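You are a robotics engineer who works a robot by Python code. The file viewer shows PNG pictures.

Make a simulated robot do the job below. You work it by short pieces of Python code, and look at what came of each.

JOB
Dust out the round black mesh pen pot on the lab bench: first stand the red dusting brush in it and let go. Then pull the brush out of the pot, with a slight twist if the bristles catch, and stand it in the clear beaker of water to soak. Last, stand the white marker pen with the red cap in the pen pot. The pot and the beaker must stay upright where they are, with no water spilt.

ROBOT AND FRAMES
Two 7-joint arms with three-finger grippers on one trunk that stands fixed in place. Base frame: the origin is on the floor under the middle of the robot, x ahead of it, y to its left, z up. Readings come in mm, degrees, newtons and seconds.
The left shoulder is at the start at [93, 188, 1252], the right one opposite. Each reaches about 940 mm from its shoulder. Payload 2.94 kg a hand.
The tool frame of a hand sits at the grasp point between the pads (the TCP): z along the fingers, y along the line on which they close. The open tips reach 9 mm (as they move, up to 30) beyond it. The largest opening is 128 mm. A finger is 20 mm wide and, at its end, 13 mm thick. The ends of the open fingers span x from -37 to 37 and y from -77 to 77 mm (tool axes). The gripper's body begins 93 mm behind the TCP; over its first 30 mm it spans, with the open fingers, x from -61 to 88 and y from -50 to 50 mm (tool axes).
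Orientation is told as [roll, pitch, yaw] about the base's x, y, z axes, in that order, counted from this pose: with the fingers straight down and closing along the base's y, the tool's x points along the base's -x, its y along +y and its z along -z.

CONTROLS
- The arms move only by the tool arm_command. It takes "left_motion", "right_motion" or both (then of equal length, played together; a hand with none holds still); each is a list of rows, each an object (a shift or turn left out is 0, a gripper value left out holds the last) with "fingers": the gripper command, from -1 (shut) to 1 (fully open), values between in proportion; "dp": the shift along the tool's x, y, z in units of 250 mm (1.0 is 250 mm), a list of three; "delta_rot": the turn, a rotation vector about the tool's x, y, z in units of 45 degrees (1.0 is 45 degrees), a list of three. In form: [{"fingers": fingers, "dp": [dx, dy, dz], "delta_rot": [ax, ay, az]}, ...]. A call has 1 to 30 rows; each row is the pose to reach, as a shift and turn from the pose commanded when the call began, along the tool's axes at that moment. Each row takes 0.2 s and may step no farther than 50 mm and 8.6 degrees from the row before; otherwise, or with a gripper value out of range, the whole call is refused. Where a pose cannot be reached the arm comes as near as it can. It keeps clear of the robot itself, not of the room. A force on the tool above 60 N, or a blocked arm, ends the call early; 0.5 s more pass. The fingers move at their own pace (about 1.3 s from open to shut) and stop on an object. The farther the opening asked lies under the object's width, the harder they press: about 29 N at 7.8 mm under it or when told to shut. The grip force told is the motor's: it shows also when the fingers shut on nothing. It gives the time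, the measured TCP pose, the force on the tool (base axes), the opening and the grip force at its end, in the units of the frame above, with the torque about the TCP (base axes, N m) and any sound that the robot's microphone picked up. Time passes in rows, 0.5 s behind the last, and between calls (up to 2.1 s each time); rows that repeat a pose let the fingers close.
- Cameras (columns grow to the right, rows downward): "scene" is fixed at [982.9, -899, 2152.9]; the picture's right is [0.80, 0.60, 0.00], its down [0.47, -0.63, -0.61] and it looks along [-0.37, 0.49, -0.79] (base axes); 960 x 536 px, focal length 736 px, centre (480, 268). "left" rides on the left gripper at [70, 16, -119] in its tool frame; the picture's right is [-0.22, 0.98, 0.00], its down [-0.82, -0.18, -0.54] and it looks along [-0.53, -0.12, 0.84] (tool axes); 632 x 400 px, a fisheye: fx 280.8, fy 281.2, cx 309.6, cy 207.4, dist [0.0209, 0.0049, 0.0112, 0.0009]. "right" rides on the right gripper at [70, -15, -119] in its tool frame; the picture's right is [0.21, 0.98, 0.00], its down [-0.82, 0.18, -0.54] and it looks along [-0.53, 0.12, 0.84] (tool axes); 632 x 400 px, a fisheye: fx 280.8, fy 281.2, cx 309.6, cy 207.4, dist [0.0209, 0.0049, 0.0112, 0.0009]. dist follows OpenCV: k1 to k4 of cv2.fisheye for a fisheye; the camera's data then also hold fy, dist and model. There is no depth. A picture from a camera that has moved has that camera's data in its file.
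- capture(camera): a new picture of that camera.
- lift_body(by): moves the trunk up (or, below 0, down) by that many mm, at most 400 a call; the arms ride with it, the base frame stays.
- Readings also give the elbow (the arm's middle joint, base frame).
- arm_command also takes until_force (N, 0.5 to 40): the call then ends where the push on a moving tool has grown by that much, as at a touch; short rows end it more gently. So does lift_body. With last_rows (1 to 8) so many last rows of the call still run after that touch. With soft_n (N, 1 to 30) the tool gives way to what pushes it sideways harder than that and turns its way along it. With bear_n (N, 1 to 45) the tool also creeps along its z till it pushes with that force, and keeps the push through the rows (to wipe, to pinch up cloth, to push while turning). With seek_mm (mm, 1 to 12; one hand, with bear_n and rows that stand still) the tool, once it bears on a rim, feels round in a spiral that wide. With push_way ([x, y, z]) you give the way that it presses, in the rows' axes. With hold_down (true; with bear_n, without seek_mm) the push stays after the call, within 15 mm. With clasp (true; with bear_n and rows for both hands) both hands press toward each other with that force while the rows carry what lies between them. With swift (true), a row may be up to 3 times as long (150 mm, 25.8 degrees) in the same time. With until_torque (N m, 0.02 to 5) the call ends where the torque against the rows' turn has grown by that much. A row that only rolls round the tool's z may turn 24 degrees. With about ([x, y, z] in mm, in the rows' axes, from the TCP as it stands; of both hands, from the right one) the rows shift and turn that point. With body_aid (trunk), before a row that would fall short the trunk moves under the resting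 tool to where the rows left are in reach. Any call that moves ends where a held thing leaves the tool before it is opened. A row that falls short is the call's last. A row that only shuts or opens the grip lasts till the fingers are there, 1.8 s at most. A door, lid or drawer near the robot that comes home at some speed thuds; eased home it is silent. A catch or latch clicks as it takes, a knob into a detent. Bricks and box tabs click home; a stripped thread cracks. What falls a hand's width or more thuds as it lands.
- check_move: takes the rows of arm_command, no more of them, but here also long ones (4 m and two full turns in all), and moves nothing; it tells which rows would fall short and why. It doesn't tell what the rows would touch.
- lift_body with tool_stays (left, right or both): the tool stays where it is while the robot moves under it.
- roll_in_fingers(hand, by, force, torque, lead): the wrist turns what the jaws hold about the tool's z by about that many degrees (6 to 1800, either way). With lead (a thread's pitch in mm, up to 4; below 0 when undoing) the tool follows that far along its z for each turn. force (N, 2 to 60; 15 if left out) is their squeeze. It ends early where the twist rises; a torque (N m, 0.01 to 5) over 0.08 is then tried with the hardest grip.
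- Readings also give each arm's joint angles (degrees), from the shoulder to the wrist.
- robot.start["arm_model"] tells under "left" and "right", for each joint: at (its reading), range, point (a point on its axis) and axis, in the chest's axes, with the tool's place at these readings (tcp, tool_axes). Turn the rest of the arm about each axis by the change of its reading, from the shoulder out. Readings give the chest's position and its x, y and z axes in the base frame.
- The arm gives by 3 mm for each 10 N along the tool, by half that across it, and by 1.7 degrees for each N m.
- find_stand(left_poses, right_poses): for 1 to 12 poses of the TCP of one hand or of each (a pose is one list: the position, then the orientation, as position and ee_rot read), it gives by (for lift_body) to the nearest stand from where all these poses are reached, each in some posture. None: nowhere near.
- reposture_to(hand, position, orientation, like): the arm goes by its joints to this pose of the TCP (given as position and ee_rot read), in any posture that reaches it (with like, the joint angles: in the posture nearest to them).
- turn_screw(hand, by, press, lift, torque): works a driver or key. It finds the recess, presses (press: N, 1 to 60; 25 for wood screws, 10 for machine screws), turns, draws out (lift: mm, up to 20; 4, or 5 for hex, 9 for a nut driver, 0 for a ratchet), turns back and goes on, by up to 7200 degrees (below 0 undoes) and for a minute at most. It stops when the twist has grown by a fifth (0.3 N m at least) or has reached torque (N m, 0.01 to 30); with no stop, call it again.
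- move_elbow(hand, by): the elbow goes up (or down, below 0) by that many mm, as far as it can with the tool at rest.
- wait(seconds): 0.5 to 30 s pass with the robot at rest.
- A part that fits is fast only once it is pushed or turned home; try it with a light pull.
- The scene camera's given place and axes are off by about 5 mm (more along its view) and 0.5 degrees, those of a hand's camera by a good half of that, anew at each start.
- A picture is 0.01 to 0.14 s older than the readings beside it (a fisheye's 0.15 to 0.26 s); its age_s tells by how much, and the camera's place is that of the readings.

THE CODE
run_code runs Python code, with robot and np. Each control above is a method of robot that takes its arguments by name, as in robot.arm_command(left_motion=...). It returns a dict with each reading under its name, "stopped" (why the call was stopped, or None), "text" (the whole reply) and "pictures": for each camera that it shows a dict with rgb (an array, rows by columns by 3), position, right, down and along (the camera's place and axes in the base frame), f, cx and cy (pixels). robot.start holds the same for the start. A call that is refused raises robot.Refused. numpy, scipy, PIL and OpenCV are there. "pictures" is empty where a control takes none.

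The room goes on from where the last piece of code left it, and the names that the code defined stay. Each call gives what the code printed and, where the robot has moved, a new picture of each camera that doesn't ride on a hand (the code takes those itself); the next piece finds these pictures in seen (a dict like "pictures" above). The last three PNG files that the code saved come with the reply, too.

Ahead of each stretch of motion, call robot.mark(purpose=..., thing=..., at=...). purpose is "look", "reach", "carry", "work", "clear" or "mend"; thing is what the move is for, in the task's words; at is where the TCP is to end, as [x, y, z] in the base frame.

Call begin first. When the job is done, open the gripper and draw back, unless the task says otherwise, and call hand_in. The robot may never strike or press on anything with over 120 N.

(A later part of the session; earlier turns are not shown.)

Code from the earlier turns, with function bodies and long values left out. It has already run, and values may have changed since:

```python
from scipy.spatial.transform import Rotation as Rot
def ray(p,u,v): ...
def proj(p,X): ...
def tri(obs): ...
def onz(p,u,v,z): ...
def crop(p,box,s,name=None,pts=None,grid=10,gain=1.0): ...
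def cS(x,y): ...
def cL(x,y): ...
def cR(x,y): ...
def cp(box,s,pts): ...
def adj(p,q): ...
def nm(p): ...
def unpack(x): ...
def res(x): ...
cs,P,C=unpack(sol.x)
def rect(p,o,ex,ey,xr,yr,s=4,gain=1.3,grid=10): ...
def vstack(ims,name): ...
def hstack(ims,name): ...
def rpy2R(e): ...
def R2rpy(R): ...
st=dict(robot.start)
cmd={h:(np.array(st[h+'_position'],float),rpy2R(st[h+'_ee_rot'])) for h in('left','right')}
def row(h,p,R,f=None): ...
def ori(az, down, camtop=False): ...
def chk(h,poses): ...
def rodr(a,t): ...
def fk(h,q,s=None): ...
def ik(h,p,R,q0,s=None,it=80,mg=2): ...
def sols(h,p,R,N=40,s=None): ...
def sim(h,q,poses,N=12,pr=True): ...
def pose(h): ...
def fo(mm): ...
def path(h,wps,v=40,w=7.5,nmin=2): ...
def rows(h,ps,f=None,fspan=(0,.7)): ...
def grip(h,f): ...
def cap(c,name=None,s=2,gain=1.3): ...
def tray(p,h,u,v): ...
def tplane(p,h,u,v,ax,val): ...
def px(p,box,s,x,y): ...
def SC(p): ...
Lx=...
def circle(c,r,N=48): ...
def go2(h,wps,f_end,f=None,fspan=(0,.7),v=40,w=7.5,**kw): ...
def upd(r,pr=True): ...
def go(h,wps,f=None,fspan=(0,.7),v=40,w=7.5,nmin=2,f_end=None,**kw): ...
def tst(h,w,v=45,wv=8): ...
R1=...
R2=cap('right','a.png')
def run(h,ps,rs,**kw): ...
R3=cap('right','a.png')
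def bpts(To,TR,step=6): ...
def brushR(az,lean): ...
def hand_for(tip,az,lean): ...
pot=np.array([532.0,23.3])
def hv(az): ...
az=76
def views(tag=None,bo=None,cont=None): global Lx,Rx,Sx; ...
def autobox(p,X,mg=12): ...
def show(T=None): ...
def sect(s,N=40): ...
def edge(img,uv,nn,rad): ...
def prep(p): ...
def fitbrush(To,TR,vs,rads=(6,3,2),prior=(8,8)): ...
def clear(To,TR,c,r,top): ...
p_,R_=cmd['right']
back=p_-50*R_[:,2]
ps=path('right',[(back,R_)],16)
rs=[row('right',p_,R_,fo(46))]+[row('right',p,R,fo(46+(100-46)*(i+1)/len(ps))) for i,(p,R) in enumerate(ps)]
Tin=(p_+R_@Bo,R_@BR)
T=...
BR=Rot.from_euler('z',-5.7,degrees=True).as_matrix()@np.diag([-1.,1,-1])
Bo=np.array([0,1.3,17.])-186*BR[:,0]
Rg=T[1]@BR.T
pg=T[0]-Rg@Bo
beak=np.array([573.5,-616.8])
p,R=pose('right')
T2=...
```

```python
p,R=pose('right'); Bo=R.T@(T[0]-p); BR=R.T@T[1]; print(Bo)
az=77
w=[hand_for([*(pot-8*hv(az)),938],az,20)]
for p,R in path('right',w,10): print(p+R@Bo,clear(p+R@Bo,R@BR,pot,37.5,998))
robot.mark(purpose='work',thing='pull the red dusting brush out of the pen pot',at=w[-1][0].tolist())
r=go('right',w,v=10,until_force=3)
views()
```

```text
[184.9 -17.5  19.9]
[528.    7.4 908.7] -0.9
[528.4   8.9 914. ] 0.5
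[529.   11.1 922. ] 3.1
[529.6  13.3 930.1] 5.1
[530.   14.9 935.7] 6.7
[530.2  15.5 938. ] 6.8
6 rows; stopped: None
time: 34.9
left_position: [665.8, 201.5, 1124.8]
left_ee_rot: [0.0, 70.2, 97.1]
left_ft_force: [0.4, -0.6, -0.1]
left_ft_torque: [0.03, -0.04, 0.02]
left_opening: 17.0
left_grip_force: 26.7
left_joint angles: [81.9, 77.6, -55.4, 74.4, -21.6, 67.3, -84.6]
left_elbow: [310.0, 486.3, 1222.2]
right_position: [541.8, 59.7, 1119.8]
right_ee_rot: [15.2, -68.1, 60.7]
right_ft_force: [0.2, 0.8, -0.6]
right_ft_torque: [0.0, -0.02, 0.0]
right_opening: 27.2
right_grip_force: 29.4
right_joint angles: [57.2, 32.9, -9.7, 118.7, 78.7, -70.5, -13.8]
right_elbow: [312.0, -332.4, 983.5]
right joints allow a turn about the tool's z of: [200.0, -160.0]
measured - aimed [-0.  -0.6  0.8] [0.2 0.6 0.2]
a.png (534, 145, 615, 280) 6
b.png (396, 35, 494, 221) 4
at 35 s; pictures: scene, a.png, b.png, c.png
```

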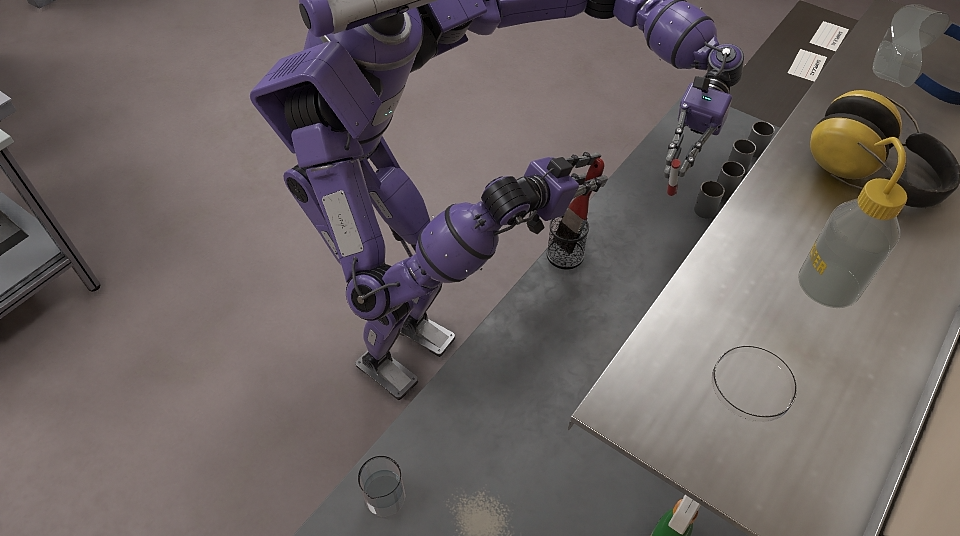

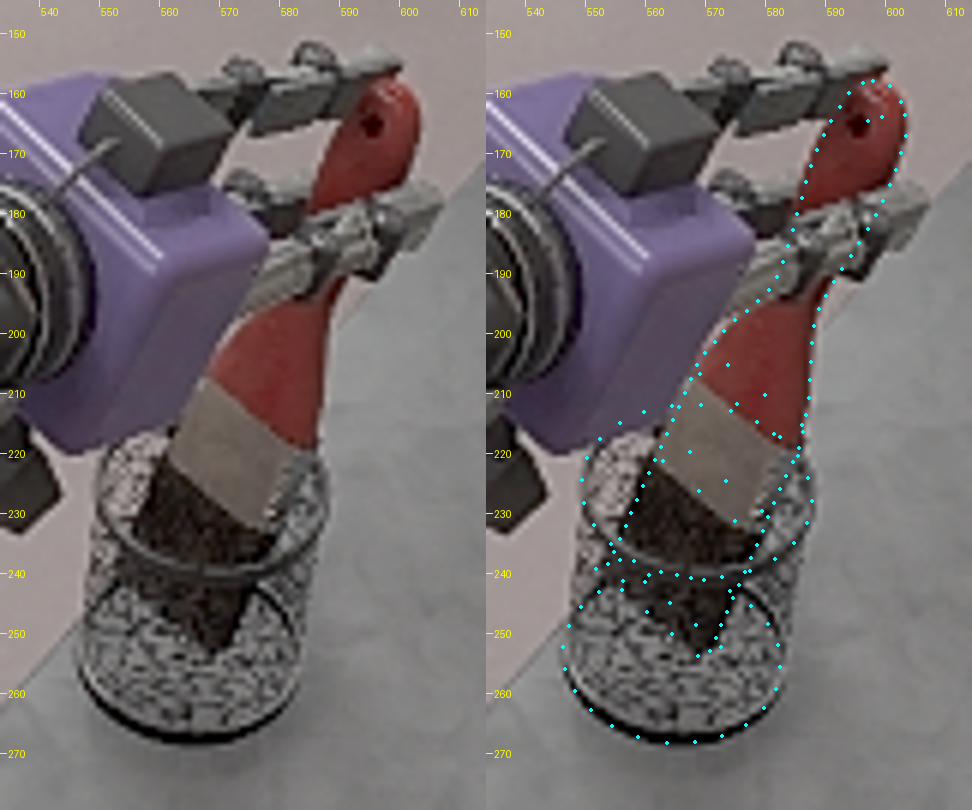

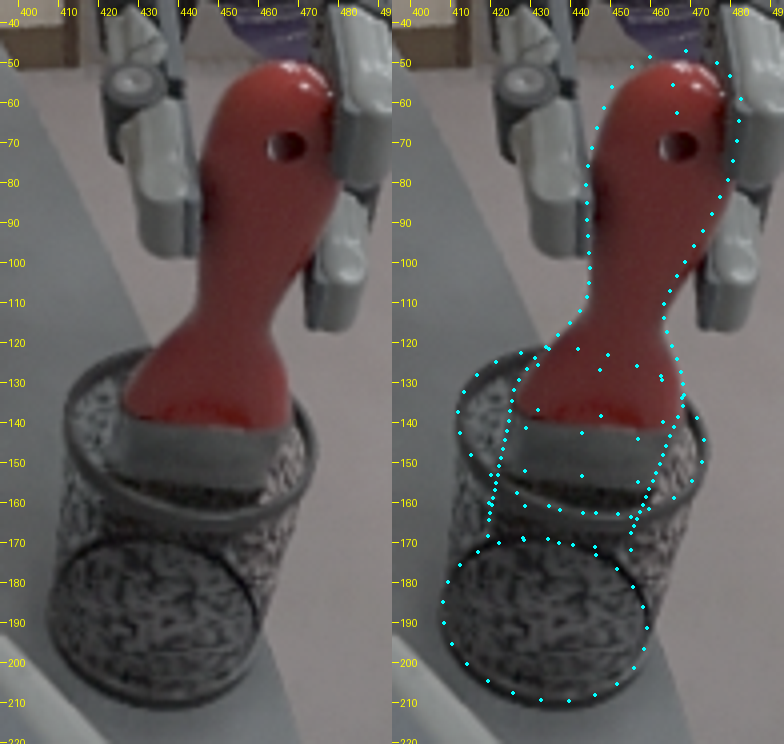

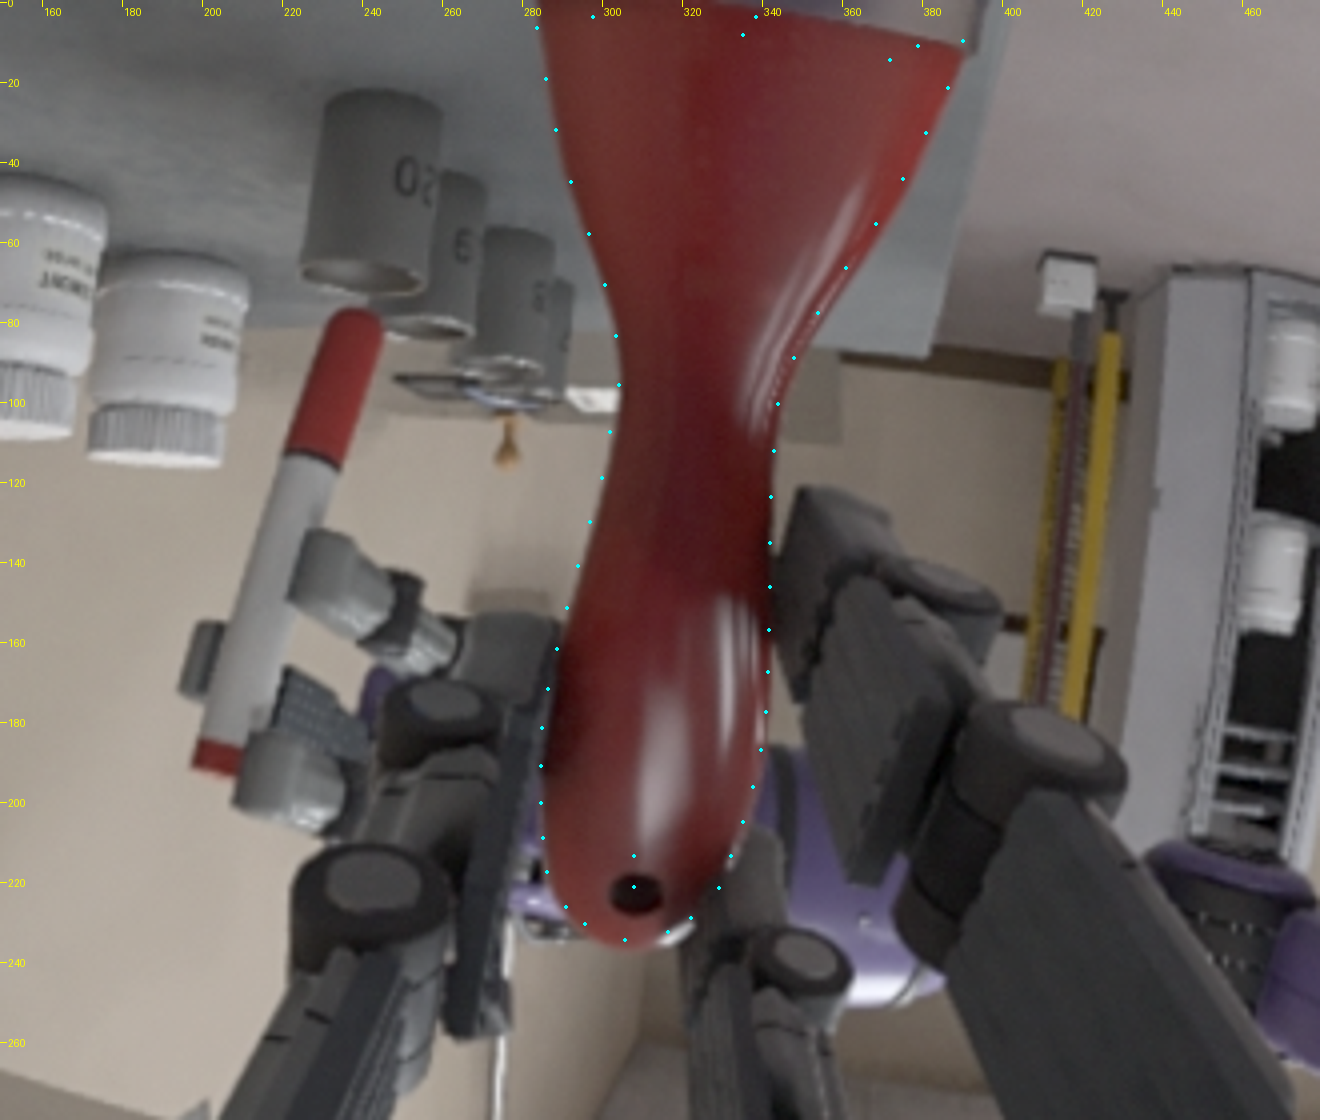

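```python
azb=15
w=[hand_for([*(pot+0*hv(az)),990],az,15),hand_for([*(pot+[1,-8]),1028],az-1,12),hand_for([555,-130,1056],az-13,9),hand_for([580,-480,1050],azb+13,7),hand_for([*beak,1016],azb,6)]
ps=path('right',w,36,6.5)
for p,R in ps: print(p+R@Bo,clear(p+R@Bo,R@BR,pot,37.5,1002))
robot.mark(purpose='carry',thing='red dusting brush to the clear beaker of water',at=hand_for([*(beak-9*hv(azb)),906],azb,13)[0].tolist())
r=go('right',w,v=36,w=6.5)
cont=np.r_[circle(C['beak_top'],34.3,24),circle(C['beak_bot'],36,24)]
views()
```

```text
[530.5  18.1 947.2] 6.7
[531.2  21.9 969.3] 8.5
[ 532.4   23.  1002.2] 10.7
[ 533.1   13.7 1029.2] None
[ 535.9   -8.3 1039.5] None
[ 541.3  -39.8 1047.4] None
[ 547.5  -76.2 1052.9] None
[ 553.  -113.  1055.7] None
[ 556.6 -146.6 1056. ] None
[ 559.9 -179.8 1055.8] None
[ 563.1 -213.4 1055.6] None
[ 566.2 -247.3 1055.3] None
[ 569.1 -281.4 1054.8] None
[ 571.8 -315.6 1054.3] None
[ 574.2 -349.8 1053.6] None
[ 576.3 -384.  1052.9] None
[ 578. -418. 1052.] None
[ 579.3 -451.8 1051. ] None
[ 580.1 -485.4 1049.7] None
[ 579.8 -518.7 1045.2] None
[ 578.3 -551.9 1036.8] None
[ 576.1 -585.  1026.4] None
[ 574.3 -607.5 1019. ] None
[ 573.5 -616.8 1016. ] None
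24 rows; stopped: None
time: 40.2
left_position: [665.8, 201.5, 1124.7]
left_ee_rot: [0.0, 70.2, 97.1]
left_ft_force: [-0.3, -1.0, 0.1]
left_ft_torque: [0.03, -0.01, 0.0]
left_opening: 17.0
left_grip_force: 26.5
left_joint angles: [81.9, 77.6, -55.4, 74.4, -21.6, 67.3, -84.6]
left_elbow: [310.0, 486.3, 1222.2]
right_position: [574.8, -619.6, 1208.6]
right_ee_rot: [39.5, -81.4, -24.7]
right_ft_force: [0.2, -0.4, -1.5]
right_ft_torque: [0.0, 0.01, -0.02]
right_opening: 27.2
right_grip_force: 28.2
right_joint angles: [32.9, 53.4, 58.9, 86.3, 87.3, -72.9, -34.8]
right_elbow: [163.2, -491.1, 1025.5]
right joints allow a turn about the tool's z of: [210.0, -130.0]
measured - aimed [-0.1 -1.9  5.8] [ 0.1  0.2 -0.3]
a.png (346, 394, 417, 528) 6
b.png (328, 0, 387, 53) 12
at 40 s; pictures: scene, a.png, b.png, c.png
```

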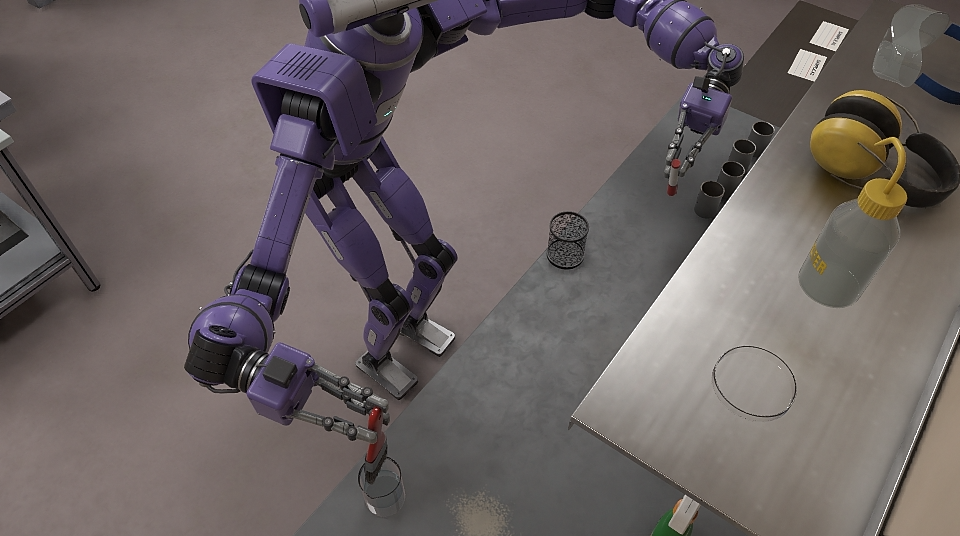

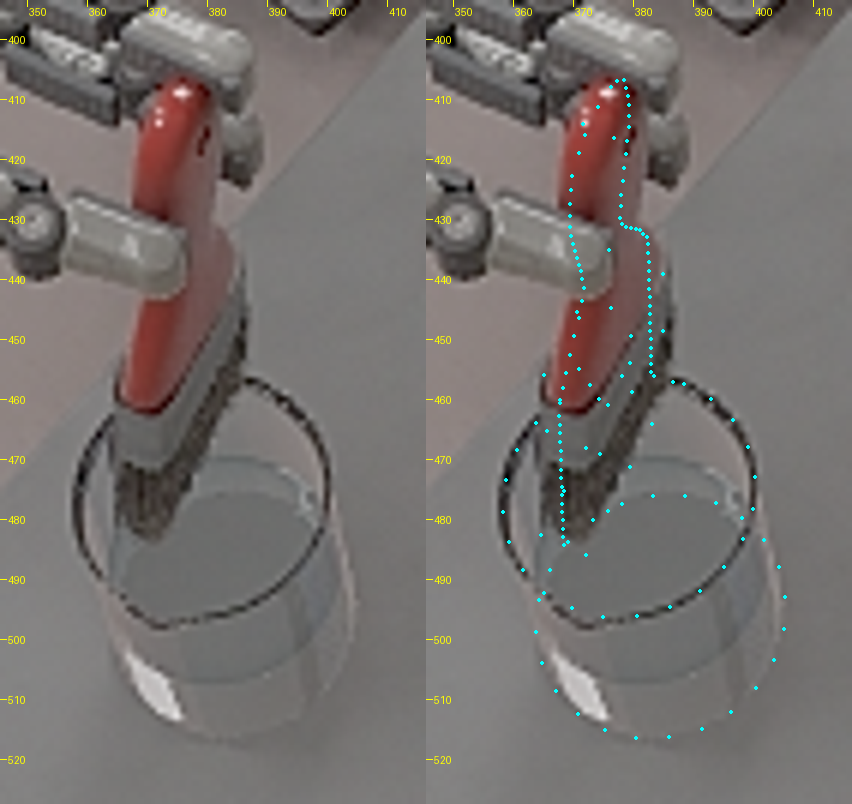

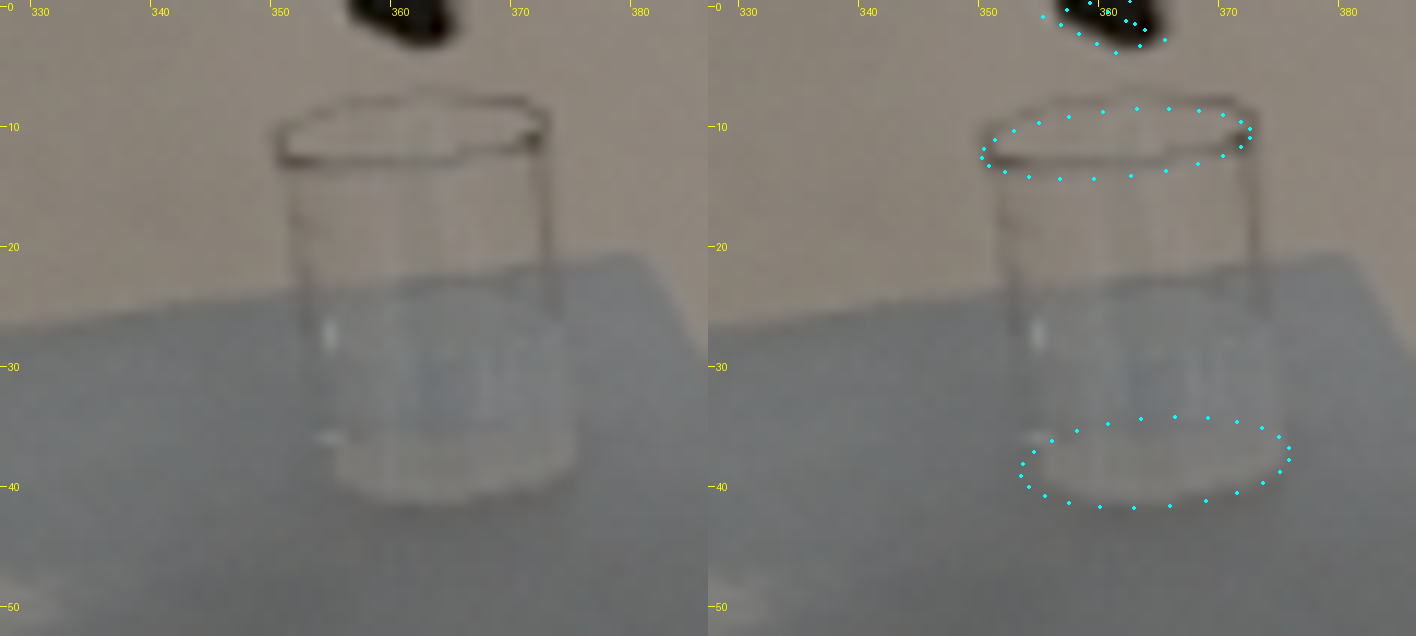

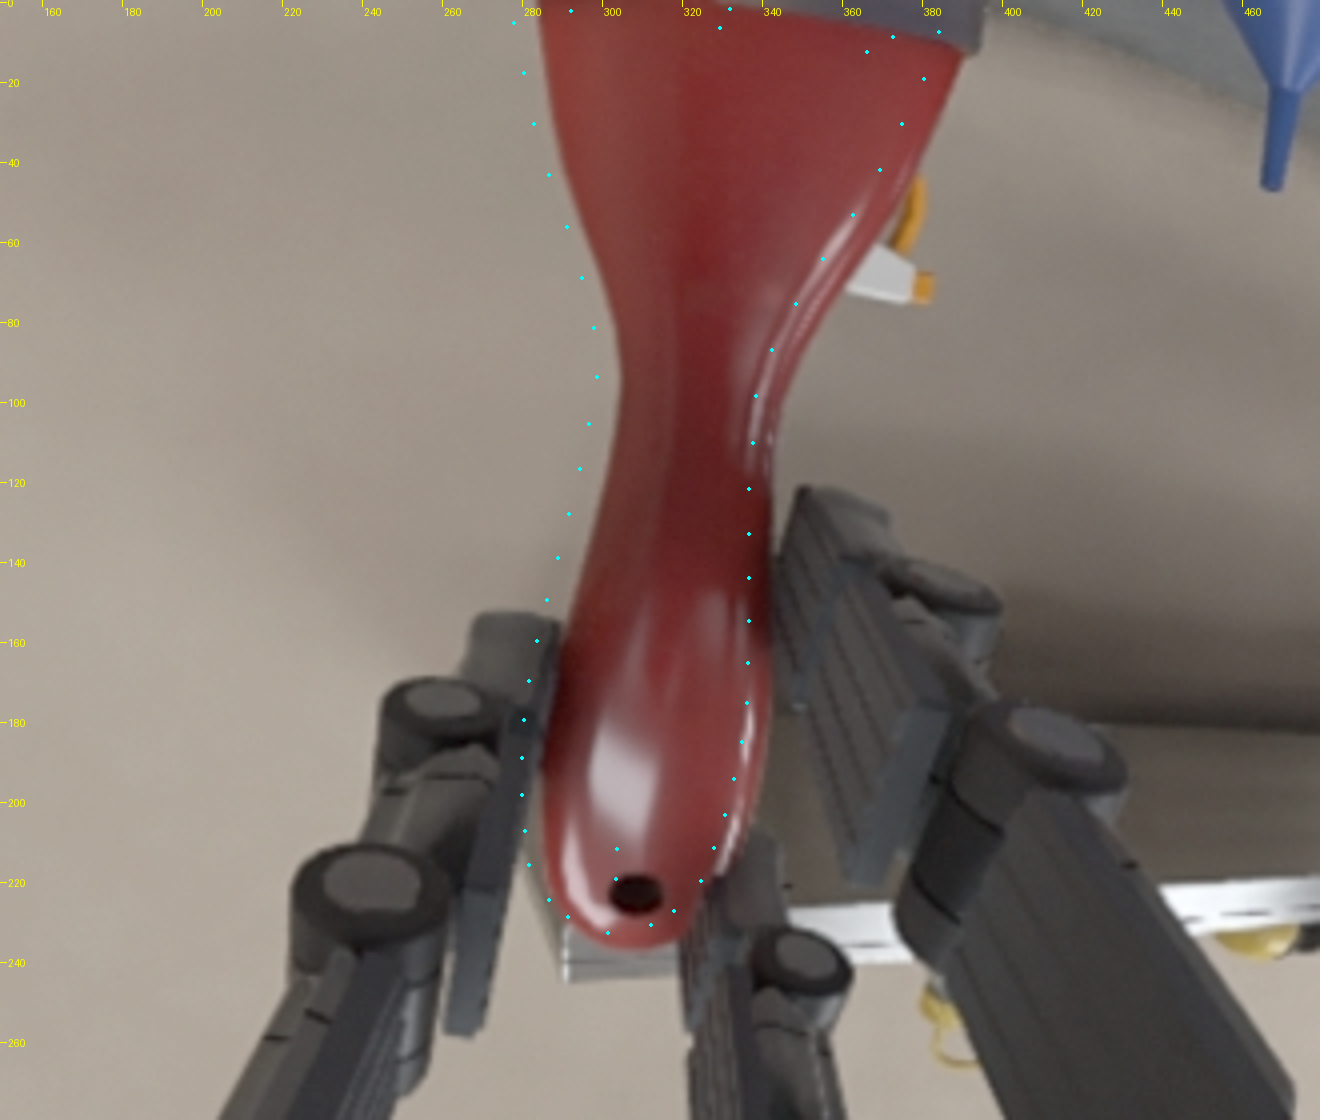

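```python
r=robot.capture(camera='right'); print(r['text'])
for pic in (R1,R2,R3,Rx,r['pictures']['right']):
    t,R=(pic['poses']['right'] if 'poses' in pic else pose('right'))
    print(R.T@(pic['position']-t),np.round(R.T@pic['along'],4).tolist(),np.round(R.T@pic['right'],4).tolist())
if 'right_position' in r: upd(r,False)
Sx=SC(cap('scene')); Lx=cap('left'); Rx=cap('right')
p,R=pose('right'); print(p,'tip',p+R@Bo)
def sil(To,TR): return np.vstack([To+sect(s,32)@TR.T for s in(0,55,93)])
X=np.r_[sil(p+R@Bo,R@BR),cont]
hstack([crop(Sx,(350,420,410,520),10,gain=1.4),crop(Sx,(350,420,410,520),10,gain=1.4,pts=proj(Sx,X))],'a.png')
```

```text
taken
[  69.1  -13.6 -118.7] [-0.5274, 0.1148, 0.8419] [0.214, 0.9768, 0.0009]
[  69.7  -15.7 -120.2] [-0.5295, 0.1177, 0.8401] [0.2169, 0.9762, -0.0001]
[  69.6  -13.5 -119.2] [-0.5268, 0.1129, 0.8424] [0.2124, 0.9772, 0.0019]
[  70.5  -13.4 -120.2] [-0.5263, 0.1161, 0.8423] [0.2138, 0.9768, -0.001]
[  70.5  -13.4 -120.2] [-0.5263, 0.1161, 0.8423] [0.2138, 0.9768, -0.001]
[ 574.8 -619.6 1208.6] tip [ 573.1 -619.8 1021.8]
at 40 s; pictures: a.png
```

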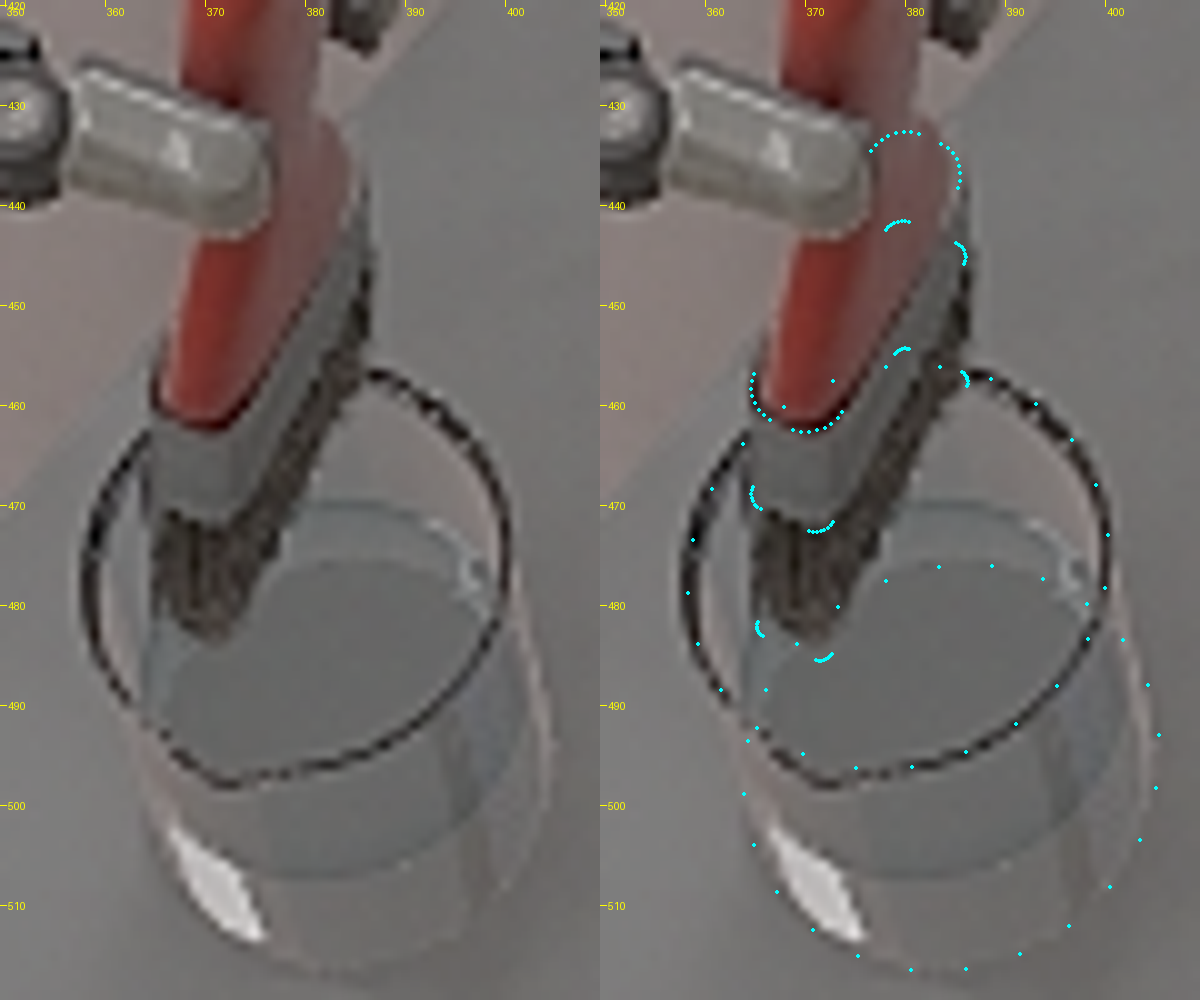

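```python
beak=np.array([574.3,-617.3]); Bo=Bo+np.array([0,1.5,0]); cmd['right']=pose('right')
w=[hand_for([*(beak+1*hv(azb)),992],azb,7),hand_for([*(beak-7*hv(azb)),904.5],azb,11.5)]
for p,R in path('right',w,12): print(p+R@Bo,clear(p+R@Bo,R@BR,beak,33,996))
robot.mark(purpose='carry',thing='red dusting brush into the clear beaker of water',at=w[-1][0].tolist())
r=go('right',w,v=12,until_force=2.5)
views()
```

```text
[ 573.2 -618.1 1018.6] None
[ 574.1 -617.6 1010.6] None
[ 575.1 -617.1  998.8] None
[ 575.3 -617.1  987. ] 6.3
[ 575.1 -617.1  975.1] 6.0
[ 574.7 -617.3  963.3] 5.6
[ 574.  -617.5  951.4] 5.2
[ 573.  -617.8  939.6] 5.0
[ 571.6 -618.1  927.7] 5.1
[ 569.8 -618.6  915.9] 4.7
[ 568.2 -619.   907.8] 4.4
[ 567.5 -619.1  904.5] 4.4
12 rows; stopped: stopped in row 12 (right hand): the force on the tool changed by as much as was asked; the commanded pose now lies on the row's line, as far along as the tool got
time: 45.7
left_position: [665.7, 201.6, 1124.6]
left_ee_rot: [0.1, 70.2, 97.1]
left_ft_force: [-0.2, -0.2, 0.4]
left_ft_torque: [-0.01, -0.02, -0.02]
left_opening: 17.0
left_grip_force: 27.2
left_joint angles: [81.8, 77.6, -55.4, 74.4, -21.6, 67.3, -84.6]
left_elbow: [310.0, 486.3, 1222.2]
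right_position: [586.6, -616.1, 1093.7]
right_ee_rot: [25.4, -76.7, -10.7]
right_ft_force: [0.0, -1.2, -0.2]
right_ft_torque: [0.0, 0.06, -0.03]
right_opening: 27.2
right_grip_force: 29.2
right_joint angles: [30.0, 46.5, 55.0, 83.4, 85.5, -70.6, -43.6]
right_elbow: [150.5, -463.4, 989.1]
right joints allow a turn about the tool's z of: [220.0, -120.0]
stopped in row 12 (right hand): the force on the tool changed by as much as was asked; the commanded pose now lies on the row's line, as far along as the tool got
measured - aimed [-0.   0.8  3.5] [-0.1  0.  -0.1]
a.png (346, 432, 417, 528) 9
b.png (330, 0, 387, 53) 13
at 46 s; pictures: scene, a.png, b.png, c.png
```

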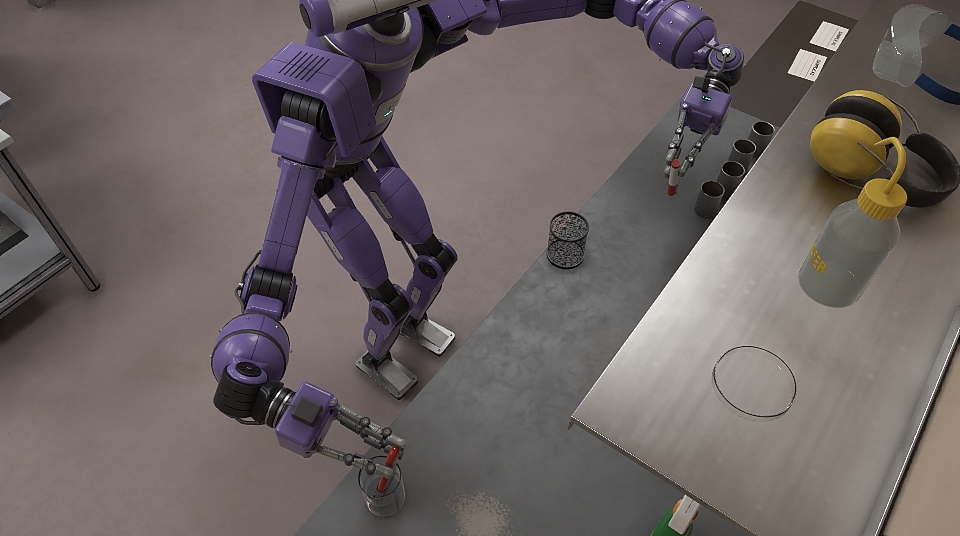

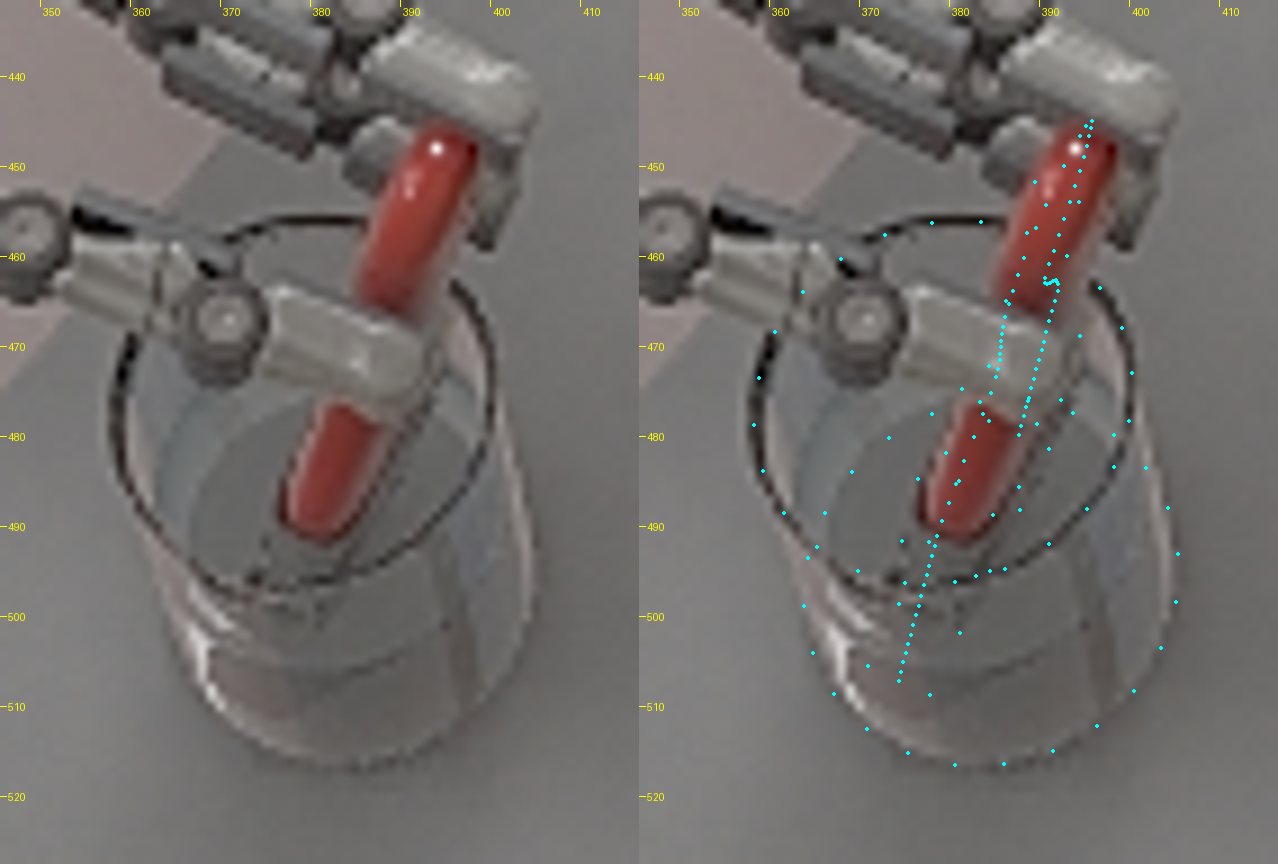

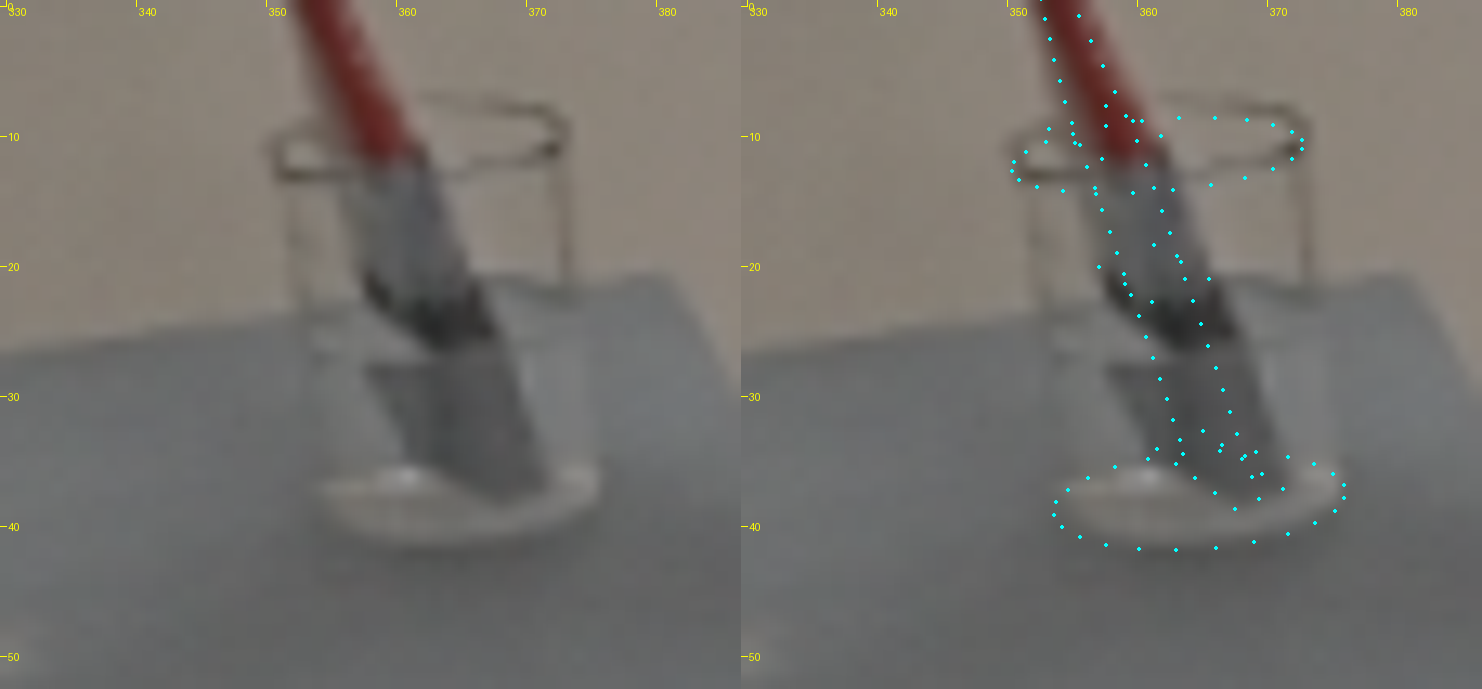

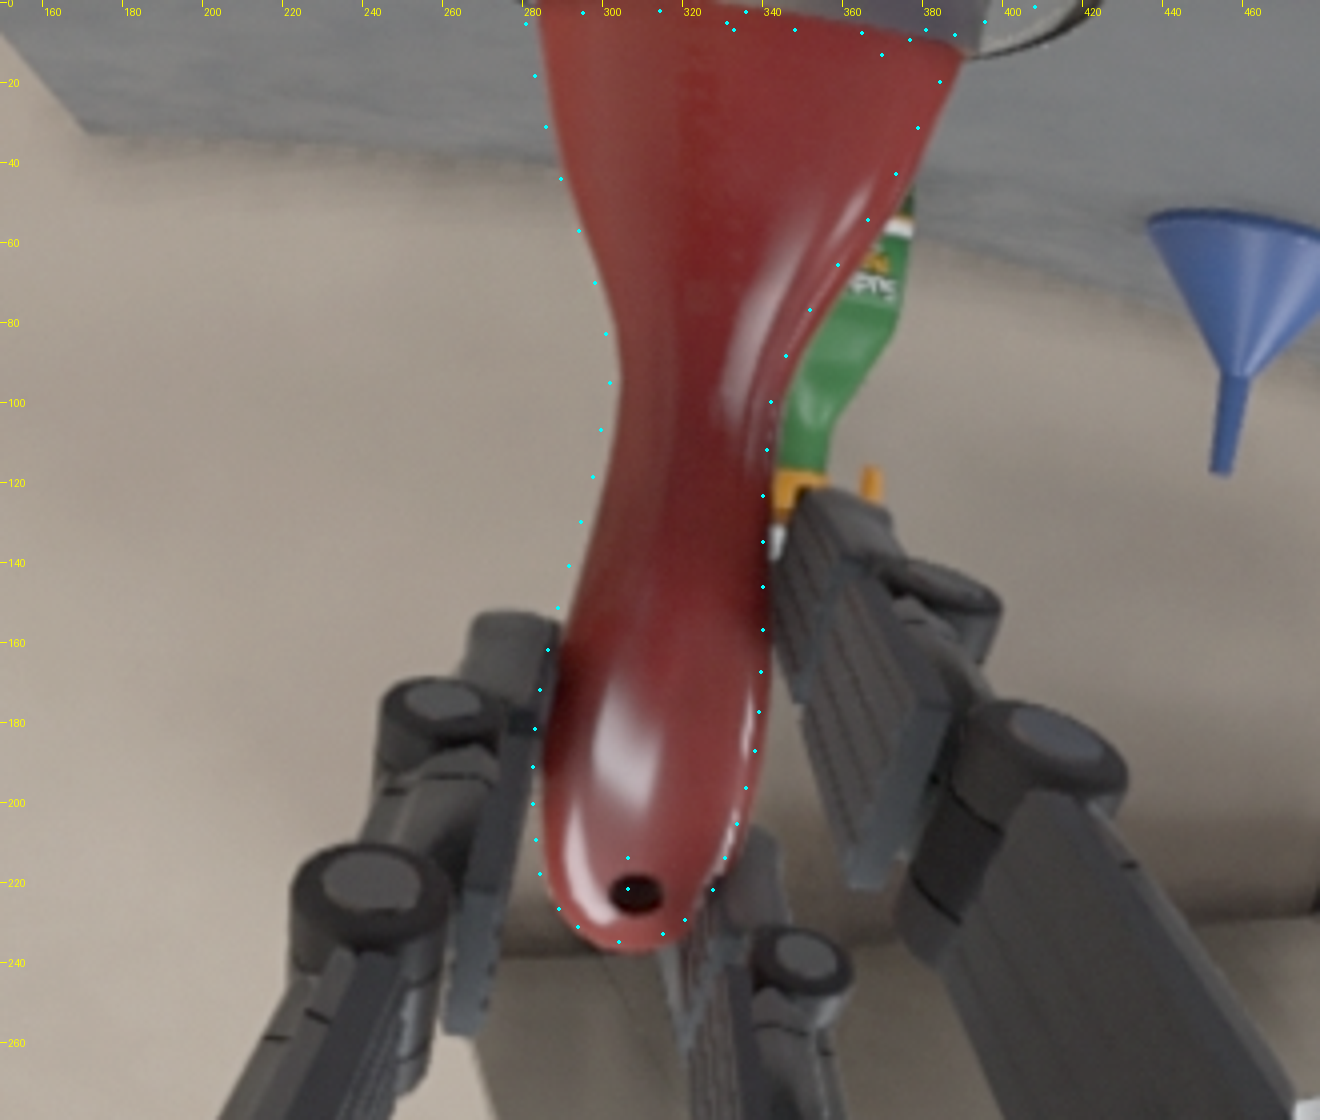

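```python
Mo=np.array([-101,0,22.])   # centre of the cap's round end, left tool frame
azl=-88
def left_for(a,side,z,lean):
    R=ori(azl,lean,True); c=np.r_[pot+a*hv(azl),z]+side*R[:,1]; return c-R@Mo,R
cmd['left']=pose('left')
lf=left_for(-16,-6,930,20); lh=left_for(-4,-5,1024,20); print(lf[0],lh[0])
p_,R_=cmd['right']; back=p_-105*R_[:,2]+[0,0,30]
pr_=[(p_,R_)]+path('right',[(p_-40*R_[:,2],R_),(back,R_)],16)
pl_=path('left',[lh],30,nmin=len(pr_)-1); print(len(pr_),len(pl_))
if len(pl_)>len(pr_)-1: pr_=[(p_,R_)]+path('right',[(p_-40*R_[:,2],R_),(back,R_)],16,nmin=len(pl_))
pl_=[cmd['left']]+pl_
rr=[row('right',p,R,fo(46+(128-46)*i/(len(pr_)-1))) for i,(p,R) in enumerate(pr_)]
rl=[row('left',p,R) for p,R in pl_]
for p,R in pl_: print(p+R@Mo)
c=robot.check_move(left_motion=rl,right_motion=rr)['text']; print(c)
if 'every row' in c:
    robot.mark(purpose='clear',thing='red dusting brush standing in the beaker of water',at=back.tolist())
    r=run('right',pr_,rr)
    robot.mark(purpose='carry',thing='white marker pen with the red cap into the pen pot',at=lf[0].tolist())
    r=go('left',[lh],v=32)
cont=np.r_[circle([*pot,995.5],39.8,24),circle([*pot,903],39.4,24)]
def mpts():
    p,R=pose('left'); Q=[(x,y*(9.5 if x<-60 else 8.5),22) for x in(29.5,20,0,-20,-40,-60.5,-80,-101) for y in(-1,0,1)]+[(-109.5,0,22)]
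    return p+np.array(Q)@R.T
def mviews():
    global Sx,Lx
    Sx=SC(cap('scene')); Lx=cap('left'); A=np.r_[mpts(),cont]
    for pic,nme in((Sx,'a.png'),(Lx,'b.png')):
        bx=autobox(pic,A,22); s=int(max(2,min(900/(bx[3]-bx[1]),750/(bx[2]-bx[0])))); print(nme,bx,s)
        hstack([crop(pic,bx,s,gain=1.5),crop(pic,bx,s,gain=1.5,pts=proj(pic,A))],nme)
    crop(Sx,(340,430,450,530),7,'c.png',gain=1.3,pts=proj(Sx,np.r_[circle(C['beak_top'],34.3,12),circle(C['beak_bot'],36,12)]))
mviews()
```

```text
[ 537.9   25.6 1032.4] [ 537.3   13.6 1126.4]
11 10
[ 664.   215.  1022.1]
[ 659.5  208.4 1022.2]
[ 648.6  192.3 1022.3]
[ 632.5  168.6 1022.6]
[ 616.5  144.9 1022.8]
[ 600.4  121.3 1023.1]
[ 584.4   97.6 1023.3]
[ 568.3   73.9 1023.5]
[ 552.3   50.2 1023.8]
[ 541.4   34.1 1023.9]
[ 536.9   27.5 1024. ]
every row is in reach
11 rows; stopped: None
time: 48.7
left_position: [665.7, 201.6, 1124.7]
left_ee_rot: [0.0, 70.2, 97.1]
left_ft_force: [-1.0, 0.4, 0.7]
left_ft_torque: [0.02, -0.03, -0.01]
left_opening: 17.0
left_grip_force: 26.1
left_joint angles: [81.9, 77.6, -55.3, 74.4, -21.6, 67.3, -84.6]
left_elbow: [310.0, 486.3, 1222.2]
right_position: [487.5, -641.5, 1145.1]
right_ee_rot: [25.2, -76.6, -10.6]
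right_ft_force: [-0.4, -0.4, -0.2]
right_ft_torque: [-0.01, -0.01, 0.03]
right_opening: 128.0
right_grip_force: 0.0
right_joint angles: [20.1, 49.4, 67.2, 89.4, 92.6, -78.4, -39.1]
right_elbow: [93.0, -487.9, 999.6]
right joints allow a turn about the tool's z of: [210.0, -130.0]
measured - aimed [-0.   1.7 -0.4] [0.1 0.1 0. ]
10 rows; stopped: None
time: 51.0
left_position: [537.8, 14.2, 1126.0]
left_ee_rot: [-0.5, 69.9, 91.5]
left_ft_force: [-0.5, -0.3, -0.3]
left_ft_torque: [0.01, 0.02, 0.01]
left_opening: 17.0
left_grip_force: 26.3
left_joint angles: [83.9, 79.1, -59.2, 112.5, -30.6, 37.1, -69.0]
left_elbow: [303.6, 490.1, 1232.1]
right_position: [487.5, -641.5, 1145.1]
right_ee_rot: [25.2, -76.6, -10.5]
right_ft_force: [-0.6, -0.6, 0.0]
right_ft_torque: [-0.03, -0.01, -0.01]
right_opening: 128.0
right_grip_force: 0.1
right_joint angles: [20.1, 49.3, 67.1, 89.4, 92.6, -78.4, -39.2]
right_elbow: [90.7, -488.9, 1004.2]
left joints allow a turn about the tool's z of: [130.0, -30.0]
measured - aimed [ 0.5  0.6 -0.4] [ 0.  -0.1  0.2]
a.png (524, 164, 609, 290) 7
b.png (258, 106, 413, 376) 3
at 51 s; pictures: scene, a.png, b.png, c.png
```

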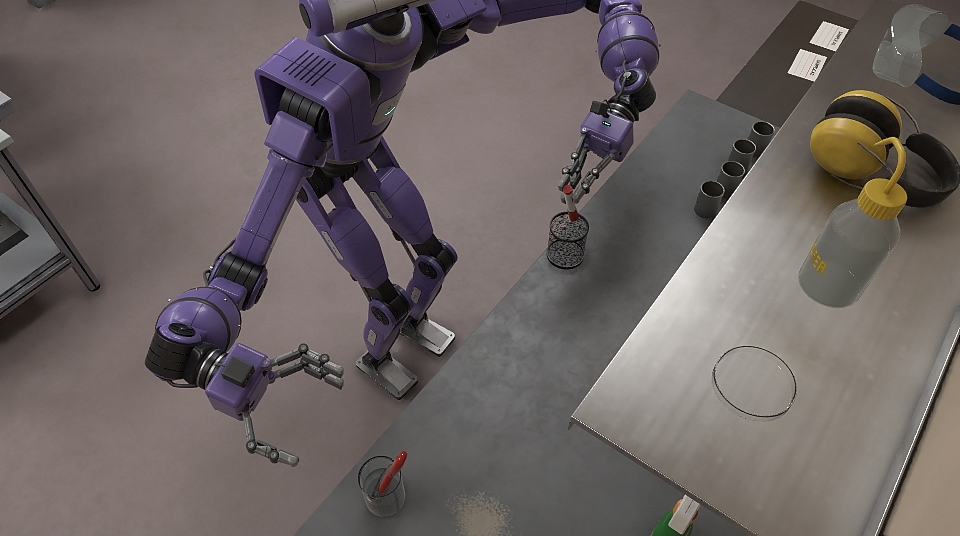

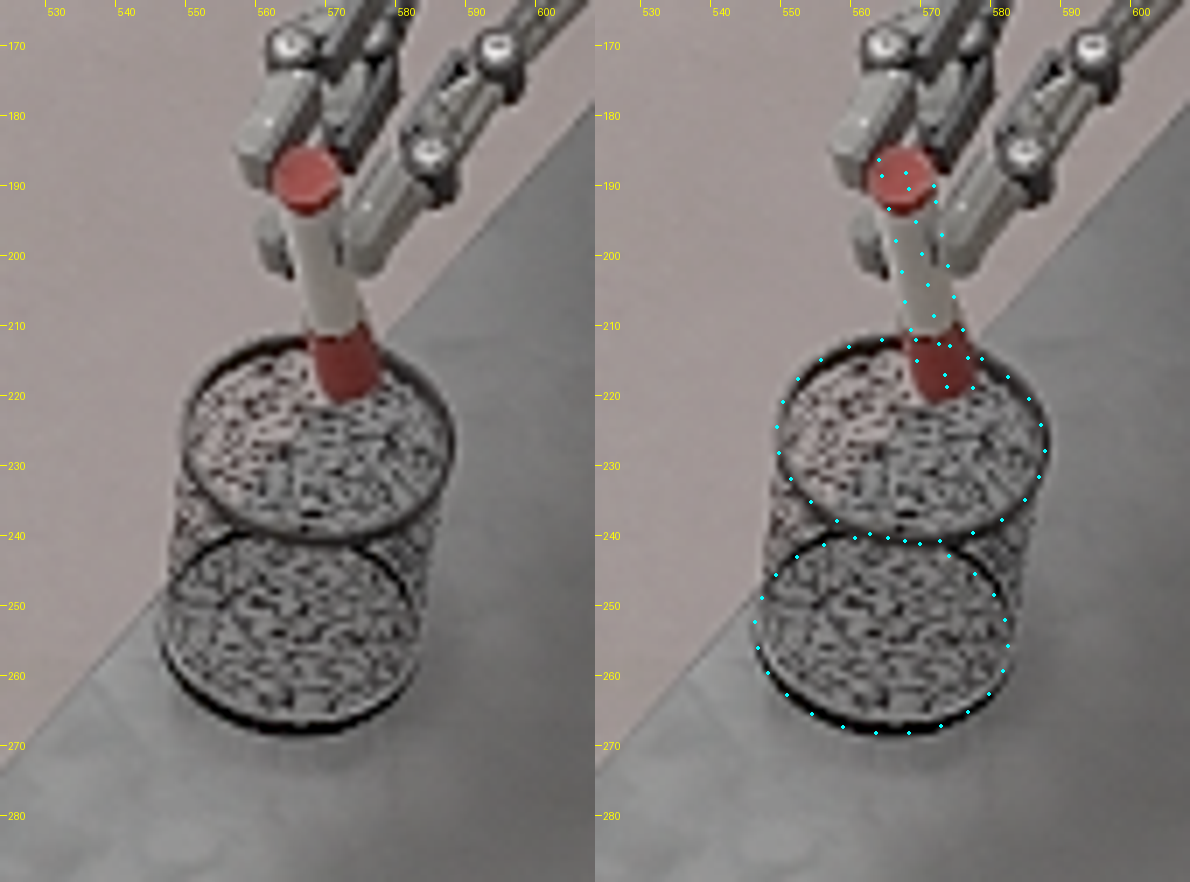

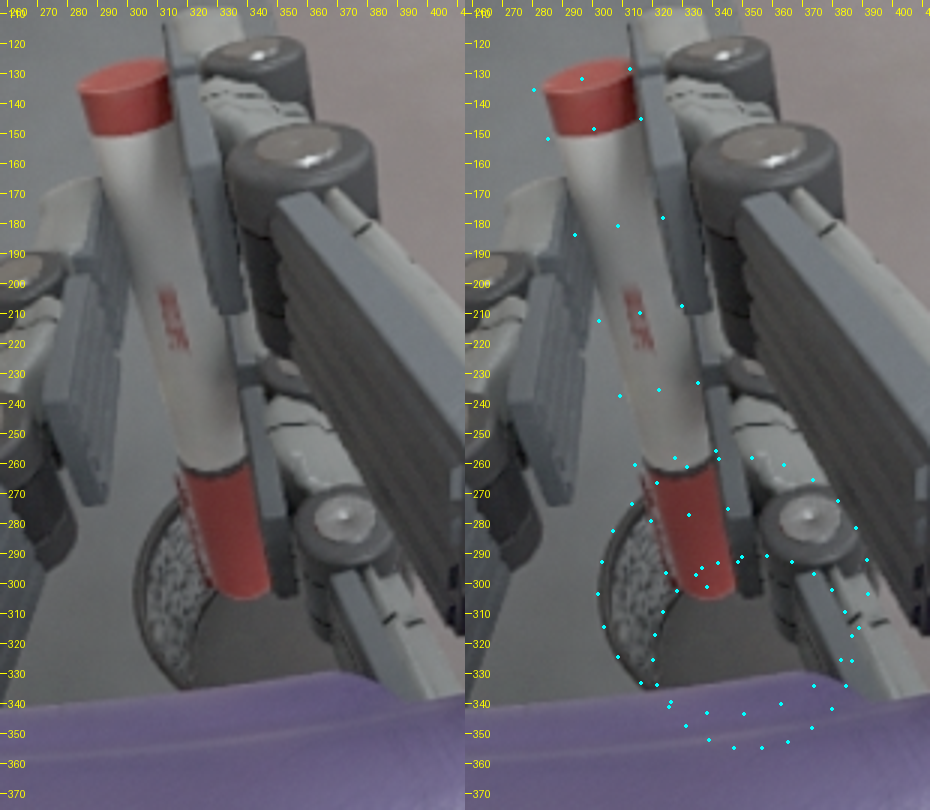

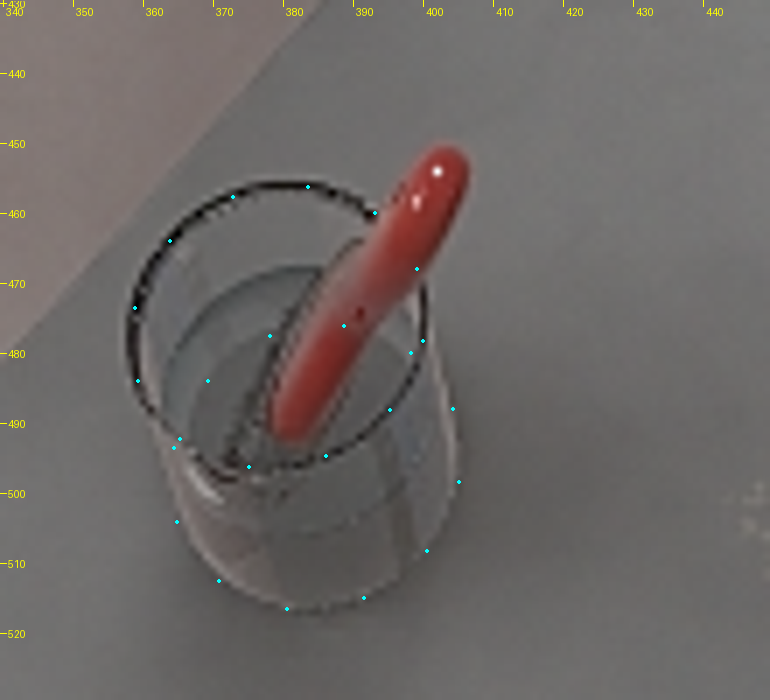

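```python
lf=left_for(-16,-7.5,931,20)
robot.mark(purpose='carry',thing='white marker pen with the red cap into the pen pot',at=lf[0].tolist())
r=go('left',[left_for(-13,-7,970,20),lf],v=14,until_force=2)
mviews(); Rx=cap('right','c.png')
```

```text
9 rows; stopped: None
time: 55.2
left_position: [540.9, 24.7, 1031.5]
left_ee_rot: [-0.4, 69.9, 91.6]
left_ft_force: [0.2, 0.6, -0.3]
left_ft_torque: [-0.01, 0.04, 0.02]
left_opening: 17.0
left_grip_force: 26.3
left_joint angles: [73.6, 74.3, -59.6, 107.9, -30.8, 36.6, -80.7]
left_elbow: [303.2, 485.2, 1178.9]
right_position: [487.7, -641.5, 1145.1]
right_ee_rot: [25.2, -76.6, -10.4]
right_ft_force: [0.2, -0.9, 0.2]
right_ft_torque: [-0.01, 0.01, -0.03]
right_opening: 128.0
right_grip_force: 0.1
right_joint angles: [20.1, 49.3, 67.1, 89.4, 92.5, -78.4, -39.3]
right_elbow: [90.7, -488.9, 1004.2]
left joints allow a turn about the tool's z of: [120.0, -90.0]
measured - aimed [ 1.5 -1.  -1.9] [ 0.  -0.1  0.1]
a.png (524, 190, 609, 290) 8
b.png (250, 101, 425, 349) 3
at 55 s; pictures: scene, a.png, b.png, c.png
```

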